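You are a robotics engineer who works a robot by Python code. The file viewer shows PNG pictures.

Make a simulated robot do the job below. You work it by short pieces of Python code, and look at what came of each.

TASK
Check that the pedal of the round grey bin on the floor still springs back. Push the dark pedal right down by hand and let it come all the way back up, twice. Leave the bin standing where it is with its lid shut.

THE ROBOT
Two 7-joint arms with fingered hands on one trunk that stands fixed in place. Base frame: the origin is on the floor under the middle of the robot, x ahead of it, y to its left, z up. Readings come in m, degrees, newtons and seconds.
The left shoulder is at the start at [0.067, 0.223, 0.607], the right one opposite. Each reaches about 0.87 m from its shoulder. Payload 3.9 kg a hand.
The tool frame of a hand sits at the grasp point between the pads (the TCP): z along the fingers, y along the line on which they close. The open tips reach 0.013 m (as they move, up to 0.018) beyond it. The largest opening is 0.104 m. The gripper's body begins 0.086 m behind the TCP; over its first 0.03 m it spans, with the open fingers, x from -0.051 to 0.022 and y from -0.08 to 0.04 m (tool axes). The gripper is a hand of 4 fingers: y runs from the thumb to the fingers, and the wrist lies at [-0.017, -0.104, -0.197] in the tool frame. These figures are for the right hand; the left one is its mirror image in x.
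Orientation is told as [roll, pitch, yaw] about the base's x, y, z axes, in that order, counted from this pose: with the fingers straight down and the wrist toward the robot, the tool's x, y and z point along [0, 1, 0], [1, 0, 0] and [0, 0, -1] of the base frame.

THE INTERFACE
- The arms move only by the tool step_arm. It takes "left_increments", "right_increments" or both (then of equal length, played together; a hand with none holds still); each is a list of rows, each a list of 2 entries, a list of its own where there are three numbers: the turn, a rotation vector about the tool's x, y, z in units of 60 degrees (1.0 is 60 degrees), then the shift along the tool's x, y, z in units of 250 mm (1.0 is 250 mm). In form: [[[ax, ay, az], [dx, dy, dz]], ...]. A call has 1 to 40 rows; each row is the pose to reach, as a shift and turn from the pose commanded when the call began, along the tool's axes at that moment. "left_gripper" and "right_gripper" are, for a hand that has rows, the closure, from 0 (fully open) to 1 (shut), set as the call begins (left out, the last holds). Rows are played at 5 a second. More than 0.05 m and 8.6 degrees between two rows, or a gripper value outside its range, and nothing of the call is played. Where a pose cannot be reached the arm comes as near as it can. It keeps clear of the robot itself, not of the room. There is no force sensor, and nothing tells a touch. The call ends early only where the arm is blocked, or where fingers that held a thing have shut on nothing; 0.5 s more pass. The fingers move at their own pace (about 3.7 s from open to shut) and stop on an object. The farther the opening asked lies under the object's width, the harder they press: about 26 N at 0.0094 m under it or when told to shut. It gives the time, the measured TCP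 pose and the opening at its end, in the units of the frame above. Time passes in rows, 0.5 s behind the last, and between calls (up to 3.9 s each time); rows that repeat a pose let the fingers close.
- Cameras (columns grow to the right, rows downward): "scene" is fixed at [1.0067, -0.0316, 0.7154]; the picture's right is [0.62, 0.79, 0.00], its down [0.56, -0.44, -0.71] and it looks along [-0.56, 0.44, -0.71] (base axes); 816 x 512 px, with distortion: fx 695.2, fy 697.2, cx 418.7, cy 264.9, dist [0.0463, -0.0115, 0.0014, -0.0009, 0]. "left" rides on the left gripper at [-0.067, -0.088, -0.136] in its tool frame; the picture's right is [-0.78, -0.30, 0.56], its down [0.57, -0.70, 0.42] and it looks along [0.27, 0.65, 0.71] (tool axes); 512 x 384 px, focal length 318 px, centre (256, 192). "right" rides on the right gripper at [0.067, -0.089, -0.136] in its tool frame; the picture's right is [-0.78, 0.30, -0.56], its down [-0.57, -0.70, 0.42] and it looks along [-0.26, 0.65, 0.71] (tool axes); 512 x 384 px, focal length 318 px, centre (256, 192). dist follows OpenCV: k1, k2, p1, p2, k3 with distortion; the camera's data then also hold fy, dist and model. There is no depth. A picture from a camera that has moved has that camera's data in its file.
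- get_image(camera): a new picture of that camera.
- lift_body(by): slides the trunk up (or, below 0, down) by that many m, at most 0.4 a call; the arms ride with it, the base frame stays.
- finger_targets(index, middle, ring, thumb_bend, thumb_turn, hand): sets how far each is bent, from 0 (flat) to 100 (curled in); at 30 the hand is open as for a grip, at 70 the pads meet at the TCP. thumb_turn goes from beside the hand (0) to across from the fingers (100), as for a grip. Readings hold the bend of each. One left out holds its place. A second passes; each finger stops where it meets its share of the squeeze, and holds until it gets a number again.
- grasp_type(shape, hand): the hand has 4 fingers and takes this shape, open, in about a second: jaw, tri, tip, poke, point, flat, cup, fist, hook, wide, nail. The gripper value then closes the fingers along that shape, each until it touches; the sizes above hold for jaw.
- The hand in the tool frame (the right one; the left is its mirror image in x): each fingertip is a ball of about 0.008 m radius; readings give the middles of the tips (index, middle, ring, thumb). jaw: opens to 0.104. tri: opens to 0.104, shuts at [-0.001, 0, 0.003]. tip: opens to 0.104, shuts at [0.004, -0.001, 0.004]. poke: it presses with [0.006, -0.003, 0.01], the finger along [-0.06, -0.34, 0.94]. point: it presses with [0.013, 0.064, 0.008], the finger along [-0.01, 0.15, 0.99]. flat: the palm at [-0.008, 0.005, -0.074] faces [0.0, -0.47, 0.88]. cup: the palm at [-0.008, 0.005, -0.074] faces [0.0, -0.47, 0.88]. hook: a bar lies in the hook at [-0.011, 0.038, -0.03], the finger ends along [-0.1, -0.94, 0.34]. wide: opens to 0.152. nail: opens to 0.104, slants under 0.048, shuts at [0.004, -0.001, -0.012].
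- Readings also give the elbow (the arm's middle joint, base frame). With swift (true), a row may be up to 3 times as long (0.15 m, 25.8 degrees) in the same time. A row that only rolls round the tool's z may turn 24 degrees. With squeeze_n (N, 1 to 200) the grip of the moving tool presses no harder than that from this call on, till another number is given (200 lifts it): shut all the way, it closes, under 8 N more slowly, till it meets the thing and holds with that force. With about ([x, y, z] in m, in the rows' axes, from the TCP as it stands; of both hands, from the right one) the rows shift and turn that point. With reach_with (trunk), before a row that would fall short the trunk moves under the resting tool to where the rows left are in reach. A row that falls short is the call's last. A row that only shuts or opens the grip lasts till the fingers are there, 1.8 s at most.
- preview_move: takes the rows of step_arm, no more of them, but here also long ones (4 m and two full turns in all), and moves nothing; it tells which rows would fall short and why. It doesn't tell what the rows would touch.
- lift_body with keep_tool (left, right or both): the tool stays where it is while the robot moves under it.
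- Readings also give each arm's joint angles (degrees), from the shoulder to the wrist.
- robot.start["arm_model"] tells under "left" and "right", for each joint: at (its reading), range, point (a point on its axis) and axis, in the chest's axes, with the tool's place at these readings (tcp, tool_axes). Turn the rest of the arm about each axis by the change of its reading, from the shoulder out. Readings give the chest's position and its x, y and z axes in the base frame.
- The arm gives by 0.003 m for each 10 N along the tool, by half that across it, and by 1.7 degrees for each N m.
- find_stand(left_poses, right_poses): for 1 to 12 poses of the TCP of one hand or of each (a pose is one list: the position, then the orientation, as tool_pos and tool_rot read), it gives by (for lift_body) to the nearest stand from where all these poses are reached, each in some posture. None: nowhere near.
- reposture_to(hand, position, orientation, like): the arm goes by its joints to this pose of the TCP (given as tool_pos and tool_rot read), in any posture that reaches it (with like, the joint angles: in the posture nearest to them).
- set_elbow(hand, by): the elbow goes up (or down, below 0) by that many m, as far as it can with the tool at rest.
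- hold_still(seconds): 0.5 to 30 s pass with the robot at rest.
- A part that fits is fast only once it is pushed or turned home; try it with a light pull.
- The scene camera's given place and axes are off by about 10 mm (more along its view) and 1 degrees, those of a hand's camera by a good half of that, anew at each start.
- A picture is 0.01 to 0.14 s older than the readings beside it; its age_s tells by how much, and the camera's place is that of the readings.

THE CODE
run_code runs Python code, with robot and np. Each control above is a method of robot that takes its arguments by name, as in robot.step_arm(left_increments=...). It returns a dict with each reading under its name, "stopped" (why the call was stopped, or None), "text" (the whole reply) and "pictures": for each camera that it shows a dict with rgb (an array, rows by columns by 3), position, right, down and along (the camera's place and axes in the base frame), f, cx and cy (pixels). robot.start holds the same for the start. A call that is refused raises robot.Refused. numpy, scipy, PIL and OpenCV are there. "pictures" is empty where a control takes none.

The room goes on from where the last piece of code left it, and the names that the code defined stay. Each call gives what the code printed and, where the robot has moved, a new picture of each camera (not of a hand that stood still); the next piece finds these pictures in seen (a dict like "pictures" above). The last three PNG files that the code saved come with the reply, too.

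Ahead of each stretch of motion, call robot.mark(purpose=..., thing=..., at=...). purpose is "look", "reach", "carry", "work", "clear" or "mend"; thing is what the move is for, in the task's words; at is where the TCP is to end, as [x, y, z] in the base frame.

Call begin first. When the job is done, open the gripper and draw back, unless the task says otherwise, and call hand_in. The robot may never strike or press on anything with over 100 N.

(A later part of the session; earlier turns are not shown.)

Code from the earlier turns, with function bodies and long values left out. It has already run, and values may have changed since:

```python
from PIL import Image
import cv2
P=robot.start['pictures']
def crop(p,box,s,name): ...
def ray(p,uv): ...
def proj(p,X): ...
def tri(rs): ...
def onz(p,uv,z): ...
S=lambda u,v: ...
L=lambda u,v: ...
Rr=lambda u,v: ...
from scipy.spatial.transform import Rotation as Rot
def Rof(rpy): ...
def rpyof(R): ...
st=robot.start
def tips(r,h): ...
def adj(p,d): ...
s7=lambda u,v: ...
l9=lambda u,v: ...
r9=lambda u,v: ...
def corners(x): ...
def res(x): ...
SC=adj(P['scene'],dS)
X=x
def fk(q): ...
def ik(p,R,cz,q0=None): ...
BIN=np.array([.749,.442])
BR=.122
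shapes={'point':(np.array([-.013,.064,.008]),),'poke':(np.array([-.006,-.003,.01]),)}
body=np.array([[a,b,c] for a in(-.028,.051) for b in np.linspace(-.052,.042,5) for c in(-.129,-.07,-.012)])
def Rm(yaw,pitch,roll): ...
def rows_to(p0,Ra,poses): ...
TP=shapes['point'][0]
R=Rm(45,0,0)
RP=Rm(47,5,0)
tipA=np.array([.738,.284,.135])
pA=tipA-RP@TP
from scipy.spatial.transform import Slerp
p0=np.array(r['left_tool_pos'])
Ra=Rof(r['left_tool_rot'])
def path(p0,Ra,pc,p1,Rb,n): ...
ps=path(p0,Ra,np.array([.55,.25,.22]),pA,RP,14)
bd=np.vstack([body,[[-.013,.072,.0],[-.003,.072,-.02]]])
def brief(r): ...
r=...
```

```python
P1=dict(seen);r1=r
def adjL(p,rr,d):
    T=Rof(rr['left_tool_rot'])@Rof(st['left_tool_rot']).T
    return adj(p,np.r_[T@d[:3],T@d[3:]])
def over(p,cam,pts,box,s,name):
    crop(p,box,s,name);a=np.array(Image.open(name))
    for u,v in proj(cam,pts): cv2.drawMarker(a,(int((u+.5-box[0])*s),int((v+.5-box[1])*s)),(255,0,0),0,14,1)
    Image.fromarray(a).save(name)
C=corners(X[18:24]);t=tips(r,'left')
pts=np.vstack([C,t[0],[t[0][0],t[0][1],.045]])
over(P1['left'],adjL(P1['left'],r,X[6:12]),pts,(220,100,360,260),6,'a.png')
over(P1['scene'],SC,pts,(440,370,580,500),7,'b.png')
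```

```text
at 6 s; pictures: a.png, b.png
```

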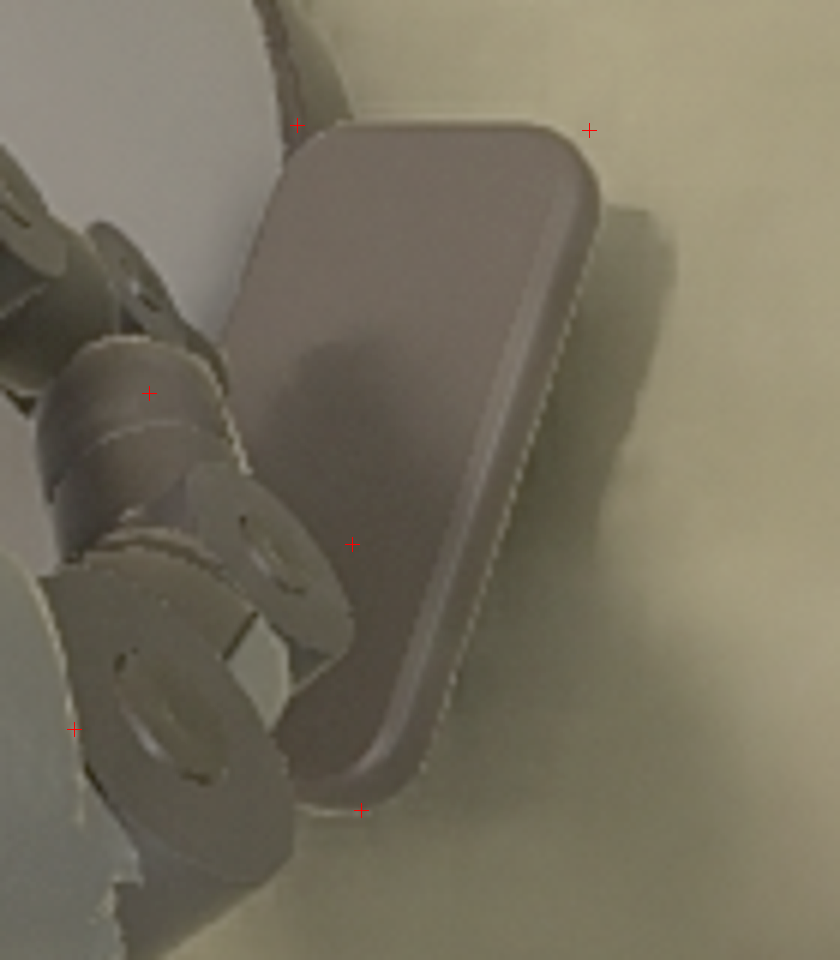

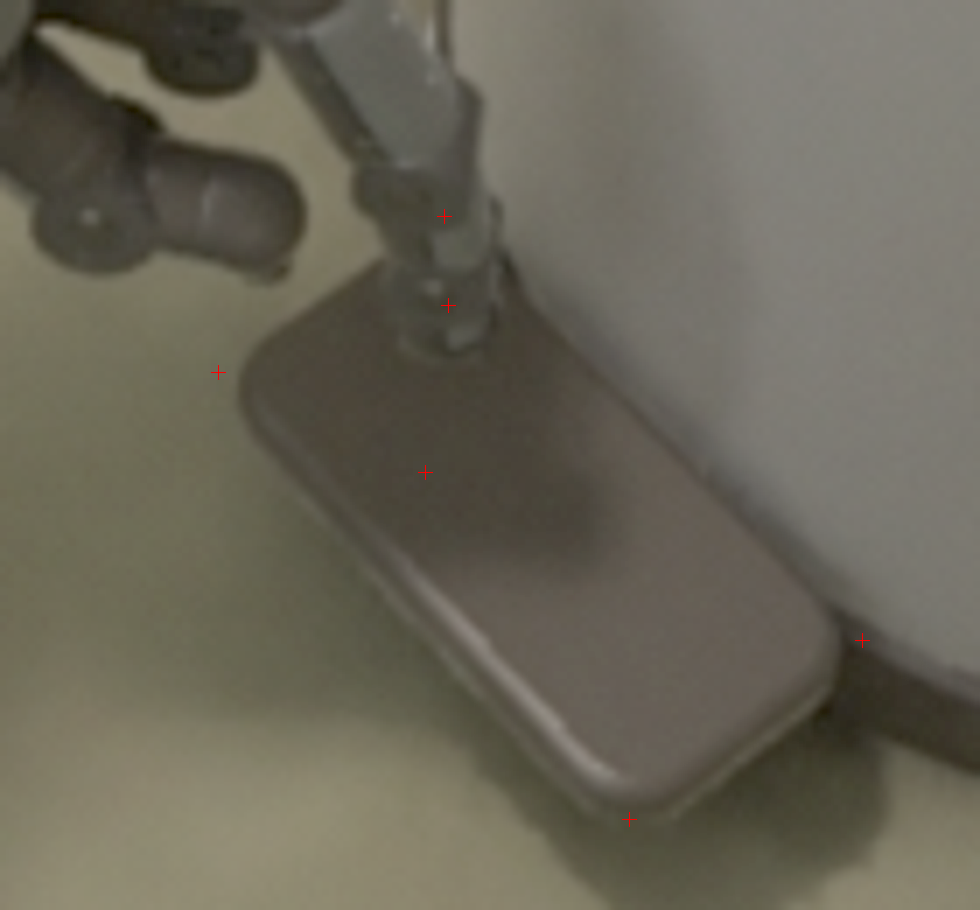

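```python
cmd=np.array(r['left_tool_pos']);cmd0=cmd.copy()
def go(offs):
    global cmd
    rr=robot.step_arm(left_increments=[[[0,0,0],(RP.T@np.array(o,float)/.25).tolist()] for o in offs])
    cmd=cmd+np.array(offs[-1]);brief(rr);print('cmd',cmd,'dev',np.array(rr['left_tool_pos'])-cmd);return rr
robot.mark(purpose='work',thing='dark pedal of the round grey bin',at=(cmd+[.003,.003,-.052]).tolist())
r=go([[.001,.001,-.008],[.002,.002,-.02],[.003,.003,-.03],[.003,.003,-.036],[.003,.003,-.04],[.003,.003,-.044],[.003,.003,-.048],[.003,.003,-.052]])
```

```text
t 8.3 stopped None pos [0.6914, 0.2496, 0.051] [-0.6, 3.0, 47.1] bend [29.0, 100.0, 100.0, 100.0, 87.0] tipc [0.7435 0.2875 0.0475] tool [-0.0124, 0.0633, 0.0003] q [38.9, 10.3, -26.8, 40.2, -6.7, -61.5, 80.1] chest [-0.0008, -0.0006, 0.552]
cmd [0.6877 0.2501 0.0433] dev [ 0.0037 -0.0005  0.0077]
at 8 s; pictures: scene, left
```

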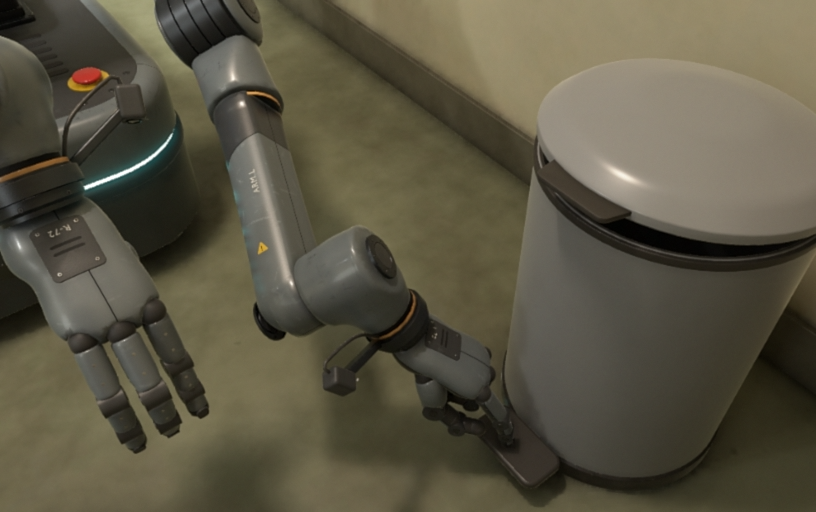

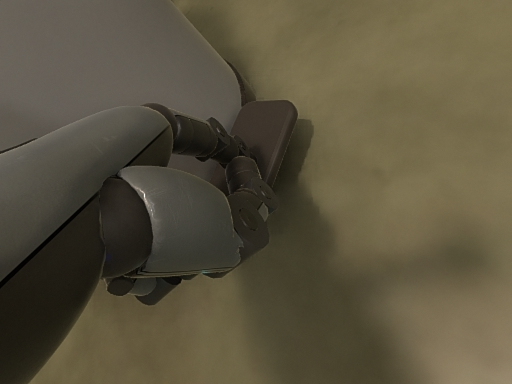

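```python
def gray(p): 
    a=p['rgb'].astype(np.float32); return cv2.GaussianBlur((a[...,0]-a[...,1])/(a.sum(2)+30)*1000,(0,0),.8)
def pedal_view(p,name,dzs=(0,-.01,-.02,-.03)):
    over(p,SC,np.vstack([C[2:]+[0,0,d] for d in dzs]),(460,400,580,510),8,name)
pedal_view(seen['scene'],'a.png')
robot.mark(purpose='work',thing='dark pedal of the round grey bin',at=(cmd+[0,0,-.015]).tolist())
r=go([[-.0003*i,0,-.003*i] for i in range(1,6)])
pedal_view(robot.get_image(camera='scene')['pictures']['scene'],'b.png')
```

```text
t 9.9 stopped None pos [0.6916, 0.2496, 0.0349] [-0.6, 3.1, 46.8] bend [28.0, 100.0, 100.0, 100.0, 87.0] tipc [0.7458 0.2877 0.0323] tool [-0.0134, 0.0649, -0.0008] q [40.4, 9.2, -28.0, 34.8, -6.7, -57.9, 81.6] chest [-0.0005, -0.0006, 0.5518]
cmd [0.6862 0.2501 0.0283] dev [ 0.0054 -0.0005  0.0066]
at 10 s; pictures: scene, left, a.png, b.png
```

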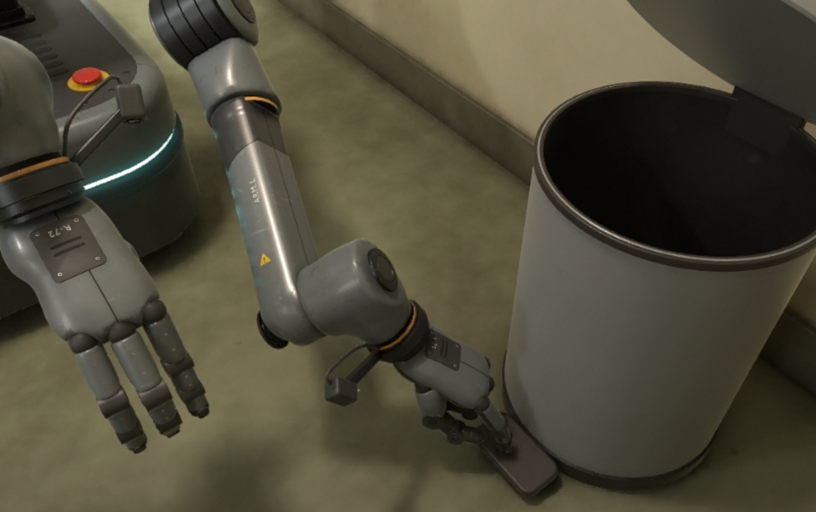

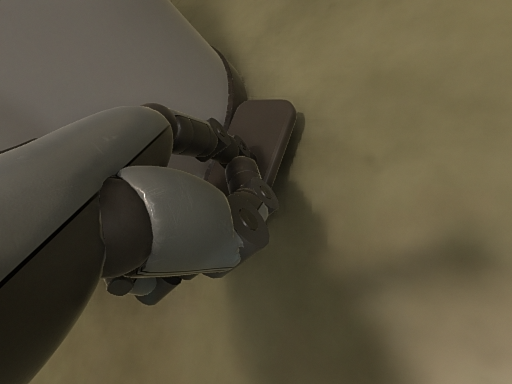

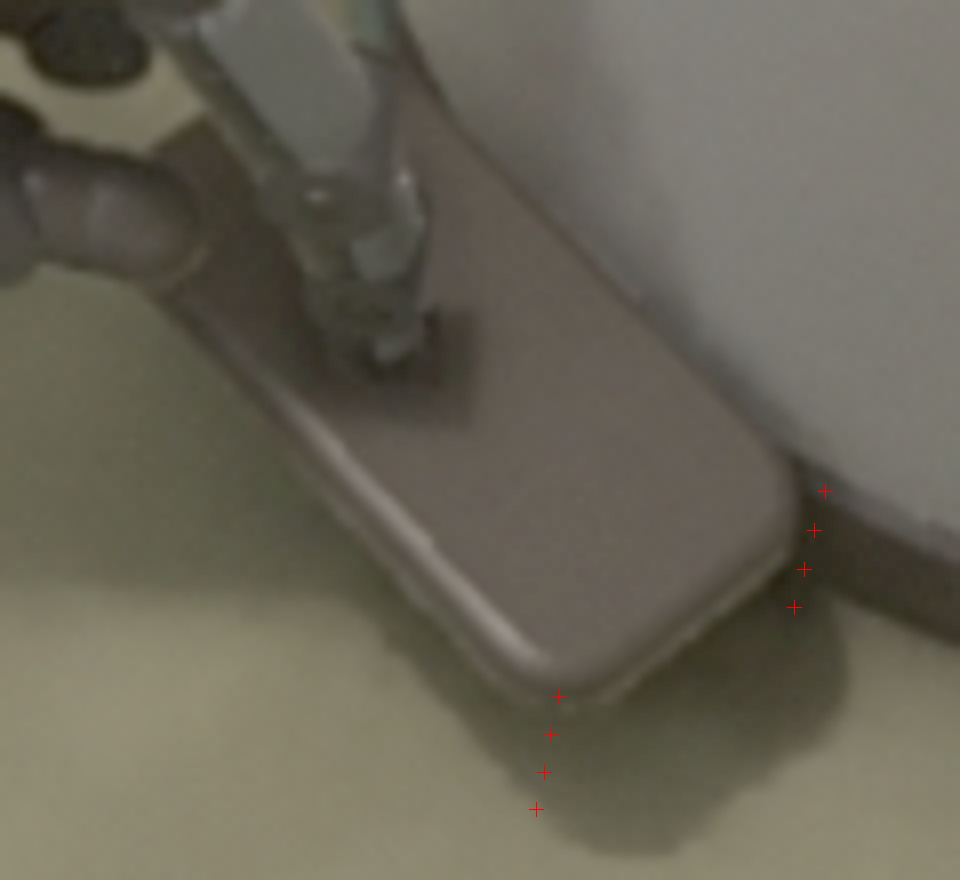

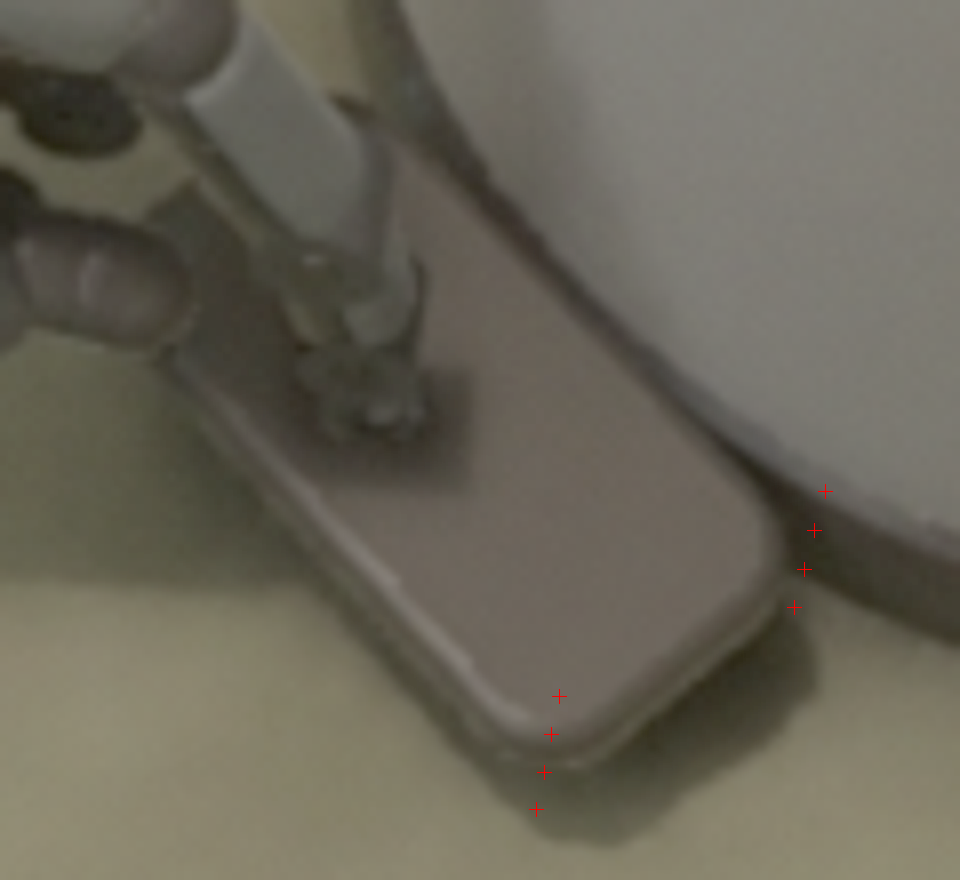

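```python
robot.mark(purpose='work',thing='dark pedal of the round grey bin',at=(cmd+[0,0,-.010]).tolist())
r=go([[0,0,-.0025*i] for i in range(1,5)])
S3=robot.get_image(camera='scene')['pictures']['scene'];pedal_view(S3,'b.png')
```

```text
t 11.6 stopped None pos [0.6917, 0.249, 0.0254] [-0.5, 3.1, 46.7] bend [29.0, 100.0, 100.0, 100.0, 87.0] tipc [0.7446 0.2856 0.0225] tool [-0.0134, 0.063, -0.0004] q [42.3, 8.3, -28.8, 29.4, -6.0, -54.7, 82.4] chest [-0.0007, -0.0006, 0.5519]
cmd [0.6862 0.2501 0.0183] dev [ 0.0055 -0.0011  0.0071]
at 12 s; pictures: scene, left, b.png
```

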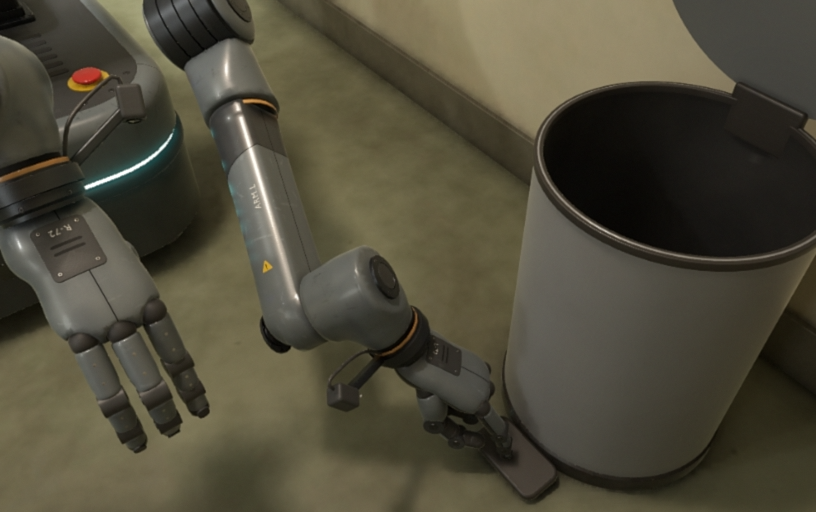

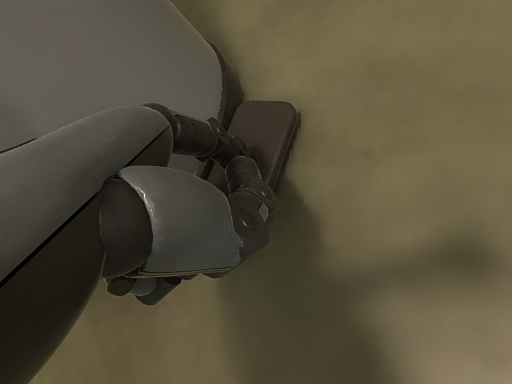

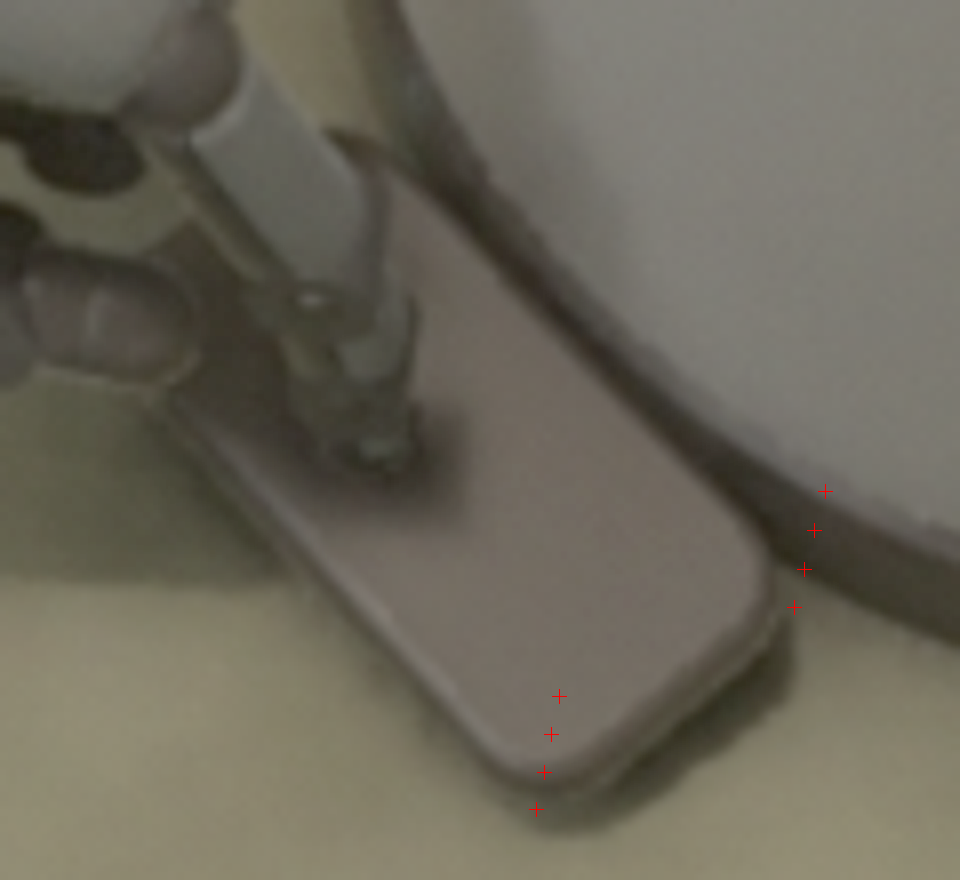

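```python
offs=[[0,0,-.002*i] for i in range(1,4)]
print(robot.preview_move(left_increments=[[[0,0,0],(RP.T@np.array(o,float)/.25).tolist()] for o in offs])['text'])
robot.mark(purpose='work',thing='dark pedal of the round grey bin',at=(cmd+[0,0,-.006]).tolist())
r=go(offs)
S4=robot.get_image(camera='scene')['pictures']['scene'];pedal_view(S4,'b.png')
```

```text
every row is in reach
left fingertips at the last pose, as now bent (base frame): [[0.739, 0.286, 0.006], [0.677, 0.255, 0.068], [0.661, 0.266, 0.073], [0.722, 0.26, 0.036]]
t 12.6 stopped None pos [0.6934, 0.2505, 0.0228] [-0.7, 1.9, 47.1] bend [31.0, 100.0, 100.0, 100.0, 87.0] tipc [0.7446 0.2868 0.0207] tool [-0.0128, 0.0615, 0.0002] q [42.9, 7.8, -30.0, 27.4, -7.3, -53.5, 84.8] chest [-0.0008, 0.0002, 0.5514]
cmd [0.6862 0.2501 0.0123] dev [0.0072 0.0004 0.0105]
at 13 s; pictures: scene, left, b.png
```

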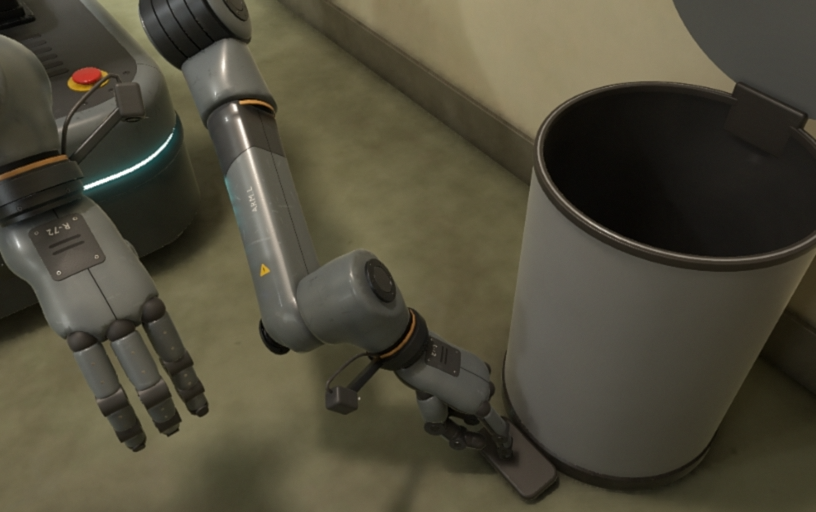

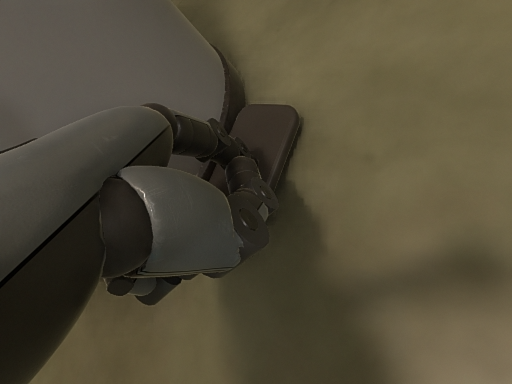

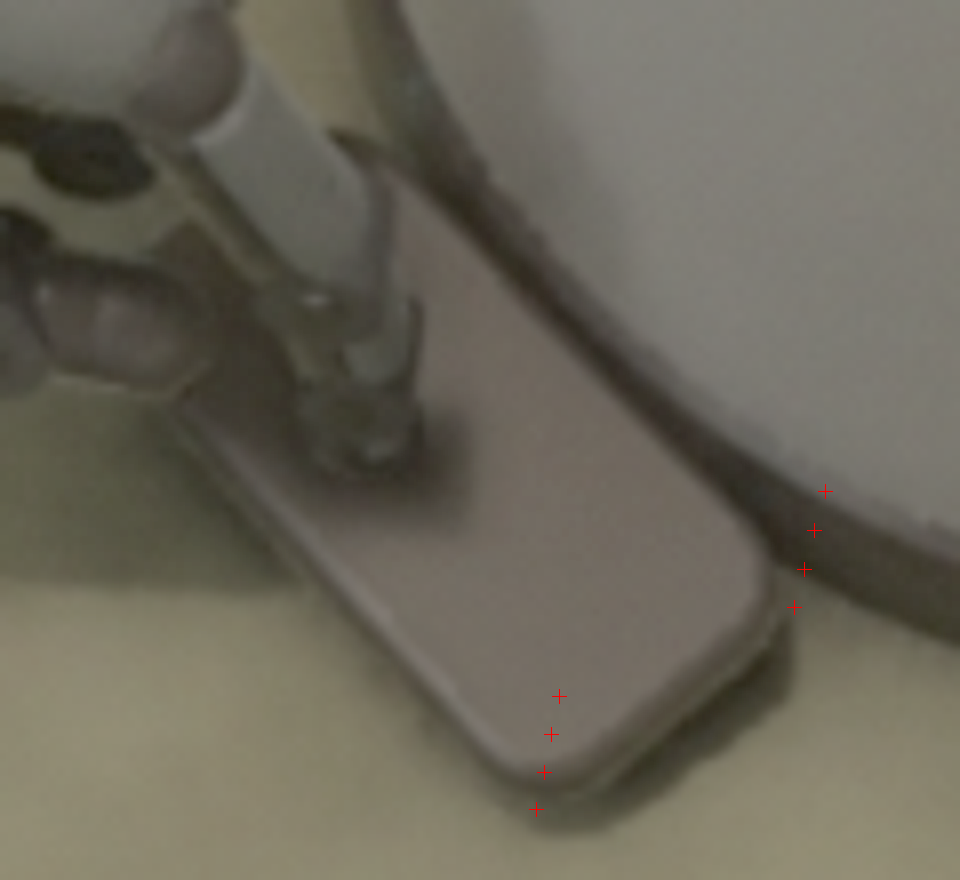

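```python
robot.mark(purpose='work',thing='dark pedal of the round grey bin',at=(cmd+[.002,0,.062]).tolist())
r=go([[.002*i/11,0,.062*i/11] for i in range(1,12)])
S5=robot.get_image(camera='scene')['pictures']['scene'];pedal_view(S5,'b.png');pedal_view(P1['scene'],'a.png')
```

```text
t 15.2 stopped None pos [0.6884, 0.2496, 0.0723] [0.0, 5.1, 47.0] bend [30.0, 100.0, 100.0, 100.0, 87.0] tipc [0.7401 0.2862 0.0665] tool [-0.0129, 0.0623, 0.0003] q [37.6, 11.2, -23.7, 47.1, -5.4, -67.3, 75.6] chest [0.0002, -0.0006, 0.5526]
cmd [0.6882 0.2501 0.0743] dev [ 0.0002 -0.0005 -0.002 ]
at 15 s; pictures: scene, left, b.png, a.png
```

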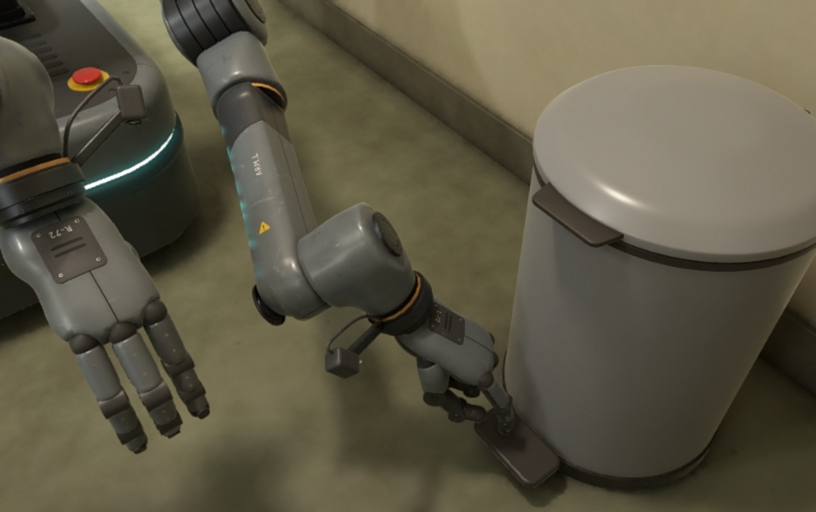

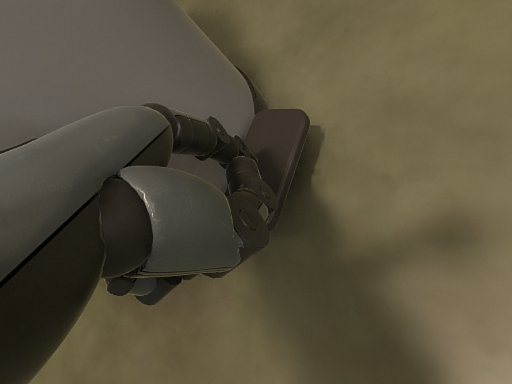

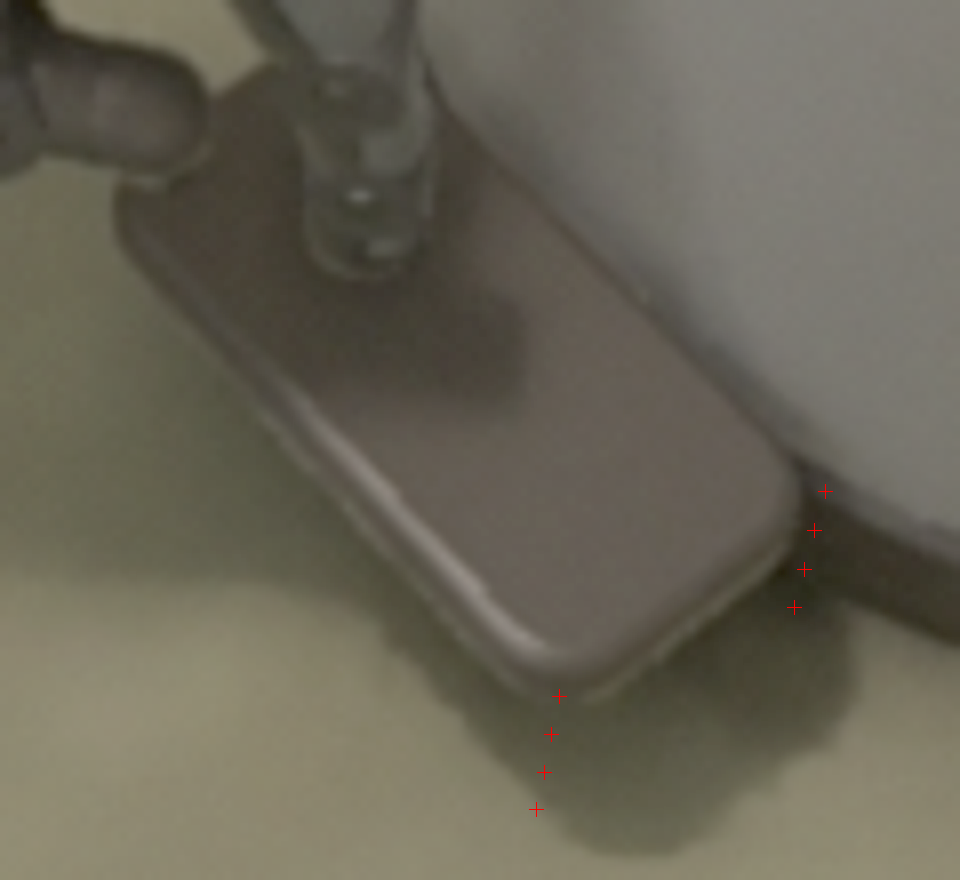

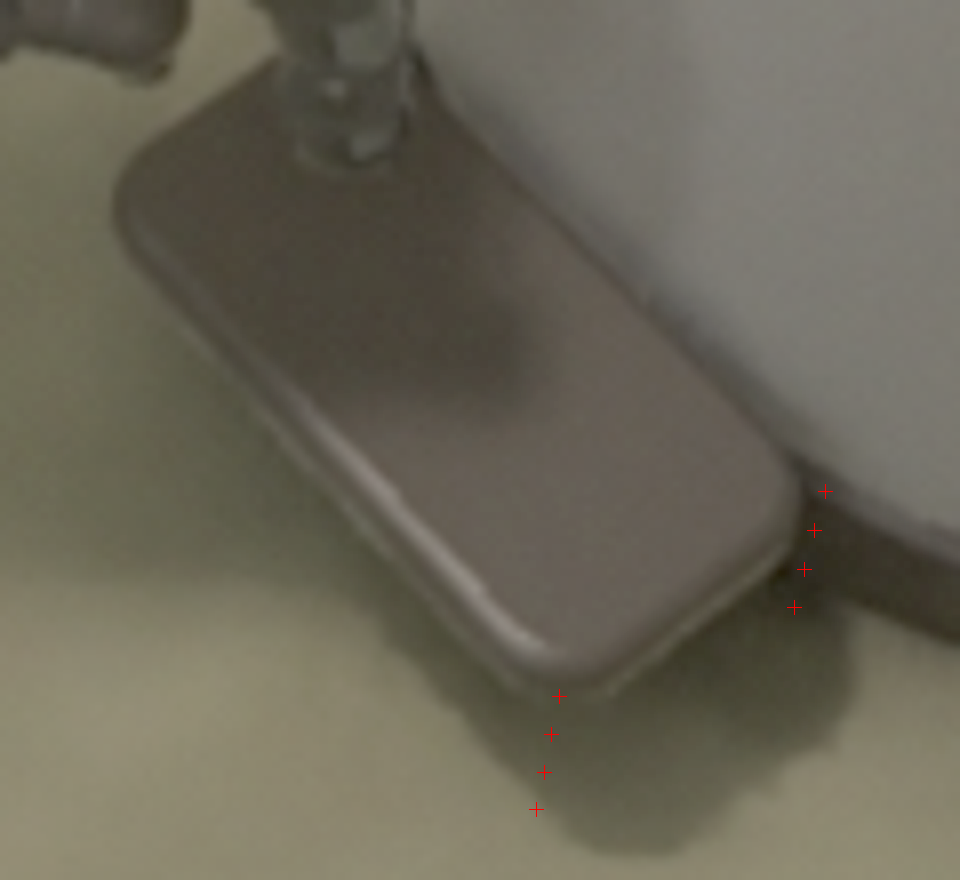

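```python
robot.mark(purpose='work',thing='dark pedal of the round grey bin',at=(cmd+[-.002,0,-.061]).tolist())
zs=[.007,.013,.018,.023,.028,.033,.038,.043,.048,.052,.056,.059,.061]
r=go([[-.002*z/.061,0,-z] for z in zs])
S6=robot.get_image(camera='scene')['pictures']['scene'];pedal_view(S6,'b.png')
```

```text
t 18.3 stopped None pos [0.6935, 0.249, 0.0232] [-0.8, 2.3, 47.1] bend [28.0, 100.0, 100.0, 100.0, 87.0] tipc [0.7472 0.2874 0.023 ] tool [-0.0132, 0.0646, -0.0022] q [43.2, 7.4, -29.0, 26.7, -7.5, -53.2, 84.3] chest [-0.002, -0.0008, 0.5518]
cmd [0.6862 0.2501 0.0133] dev [ 0.0073 -0.0011  0.0099]
at 18 s; pictures: scene, left, b.png
```

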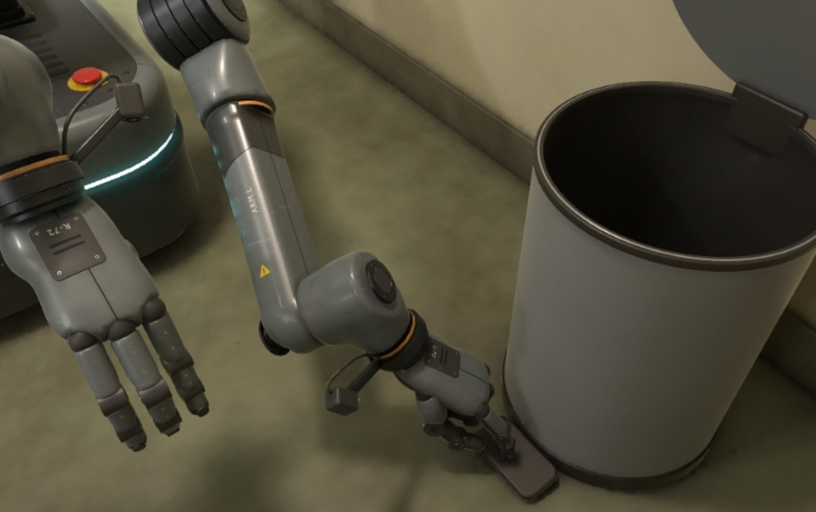

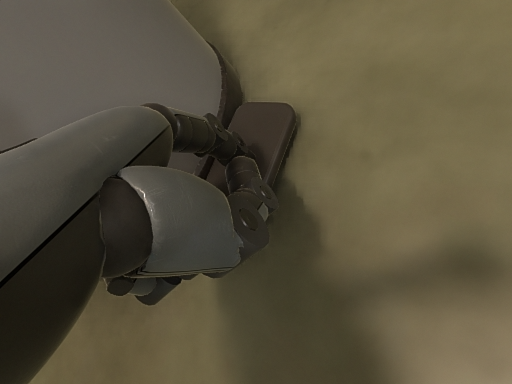

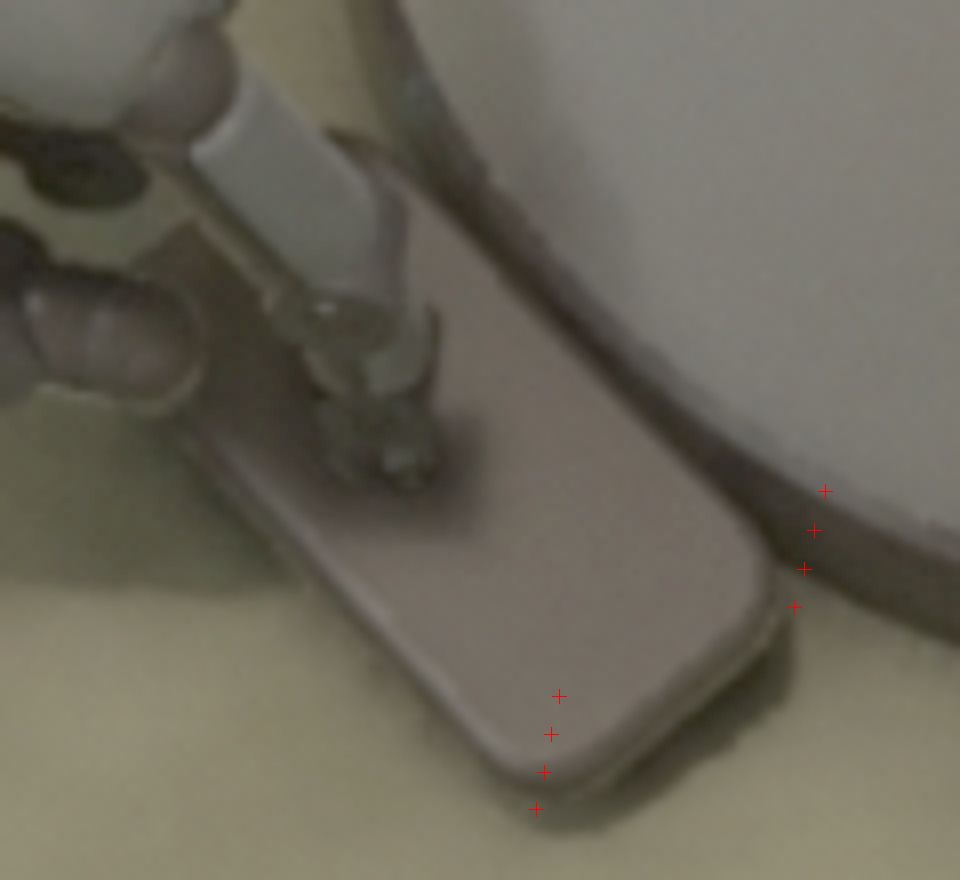

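```python
robot.mark(purpose='work',thing='dark pedal of the round grey bin',at=(cmd+[.002,0,.061]).tolist())
r=go([[.002*i/11,0,.061*i/11] for i in range(1,12)])
pE=np.array([.53,.26,.17]);RE=Rm(25,0,0)
ps=path(cmd,RP,np.array([.63,.225,.14]),pE,RE,9)
cl=[round(float((np.hypot(*((p+bd@R.T)[:,:2]-BIN).T)-BR).min()),3) for p,R in ps];print(cl)
rw=rows_to(cmd,RP,ps);pv=robot.preview_move(left_increments=rw)['text'];print(pv)
if not r['stopped'] and min(cl)>.01 and pv.startswith('every row'):
    robot.mark(purpose='clear',thing='dark pedal of the round grey bin',at=pE.tolist())
    r=robot.step_arm(left_increments=rw);brief(r)
    r=robot.grasp_type(shape='jaw',hand='left');brief(r)
S7=robot.get_image(camera='scene')['pictures']['scene'];pedal_view(S7,'b.png')
d=np.abs(S7['rgb'].astype(int)-P['scene']['rgb'].astype(int));Image.fromarray(np.clip(d*4,0,255).astype(np.uint8)).save('a.png')
```

```text
t 20.8 stopped None pos [0.6883, 0.2511, 0.0722] [0.0, 5.0, 47.0] bend [30.0, 100.0, 100.0, 100.0, 87.0] tipc [0.7399 0.2876 0.0682] tool [-0.0129, 0.062, -0.0014] q [37.5, 10.8, -22.9, 47.0, -6.2, -67.2, 75.2] chest [-0.0002, -0.0004, 0.5529]
cmd [0.6882 0.2501 0.0743] dev [ 0.0001  0.001  -0.0021]
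[0.015, 0.023, 0.035, 0.048, 0.059, 0.071, 0.083, 0.091, 0.095]
every row is in reach
left fingertips at the last pose, as now bent (base frame): [[0.592, 0.274, 0.17], [0.519, 0.266, 0.225], [0.508, 0.282, 0.23], [0.565, 0.255, 0.196]]
t 23.1 stopped None pos [0.5297, 0.2589, 0.1686] [0.0, -0.2, 25.2] bend [30.0, 100.0, 100.0, 100.0, 87.0] tipc [0.5926 0.2737 0.1698] tool [-0.0134, 0.0632, -0.001] q [1.8, 25.4, -21.9, 112.4, -5.2, -80.7, 53.9] chest [-0.0, -0.0005, 0.5513]
t 24.0 stopped None pos [0.5299, 0.2587, 0.1683] [0.0, -0.1, 25.2] bend [31.0, 37.0, 35.0, 35.0, 97.0] tipc [0.5888 0.2732 0.1668] tool [-0.012, 0.0595, 0.0016] q [1.8, 25.4, -21.9, 112.3, -5.2, -80.7, 53.9] chest [-0.0, -0.0005, 0.5513]
at 25 s; pictures: scene, left, b.png, a.png
```

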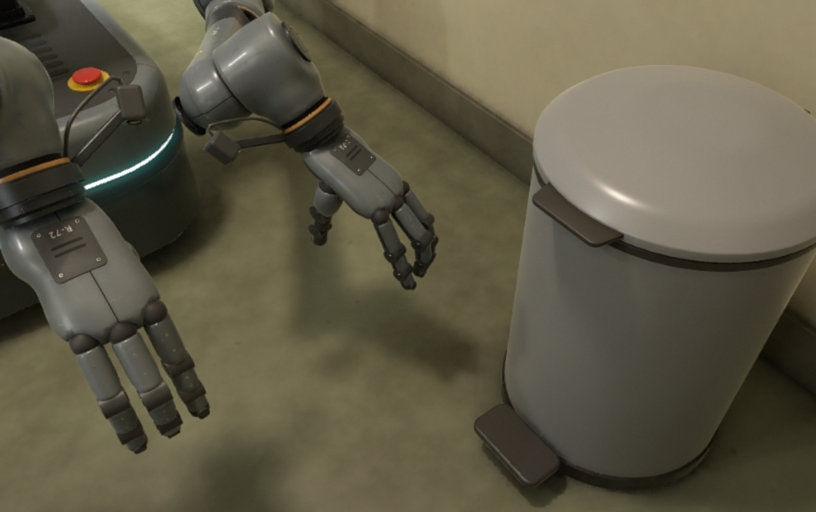

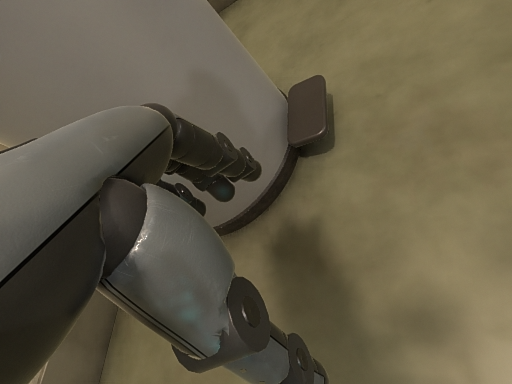

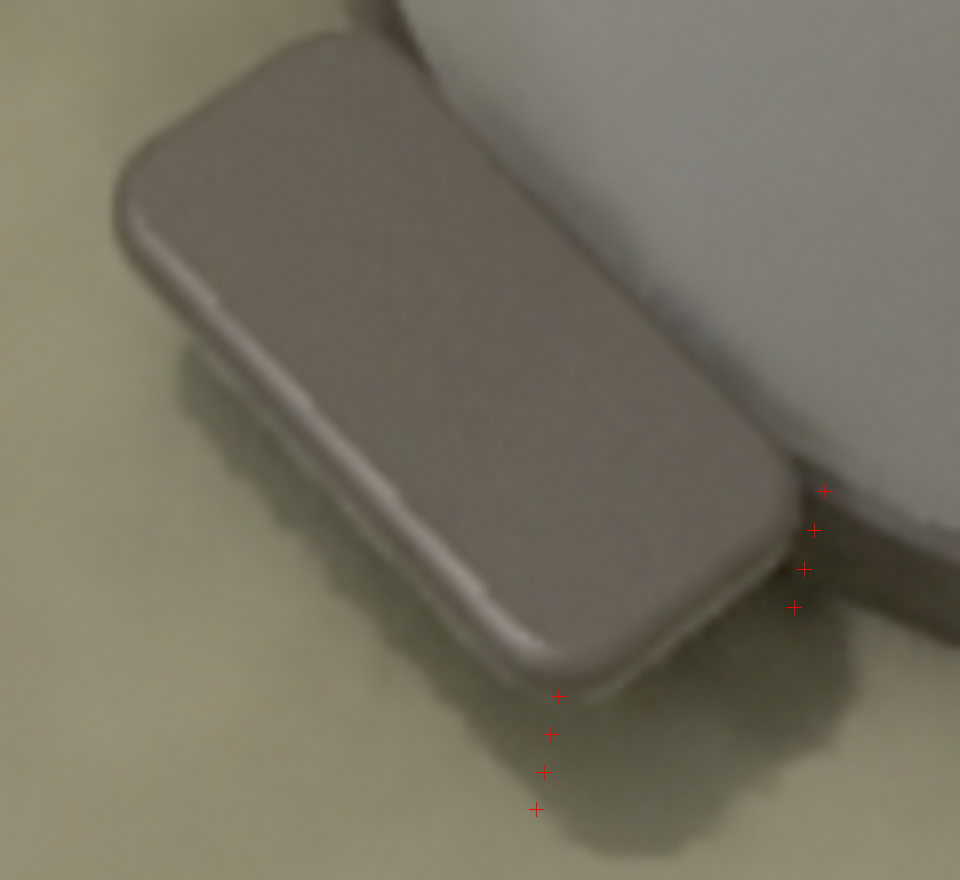

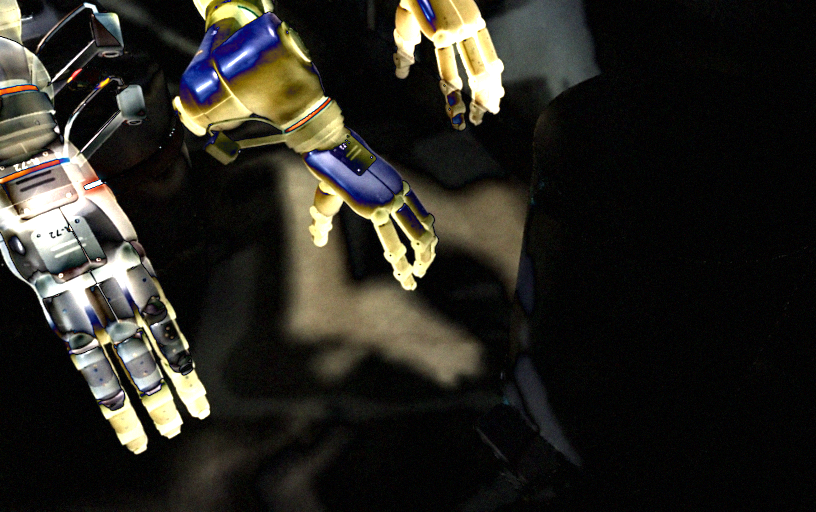

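Request:
hand_in()

```text
Handed in.
```

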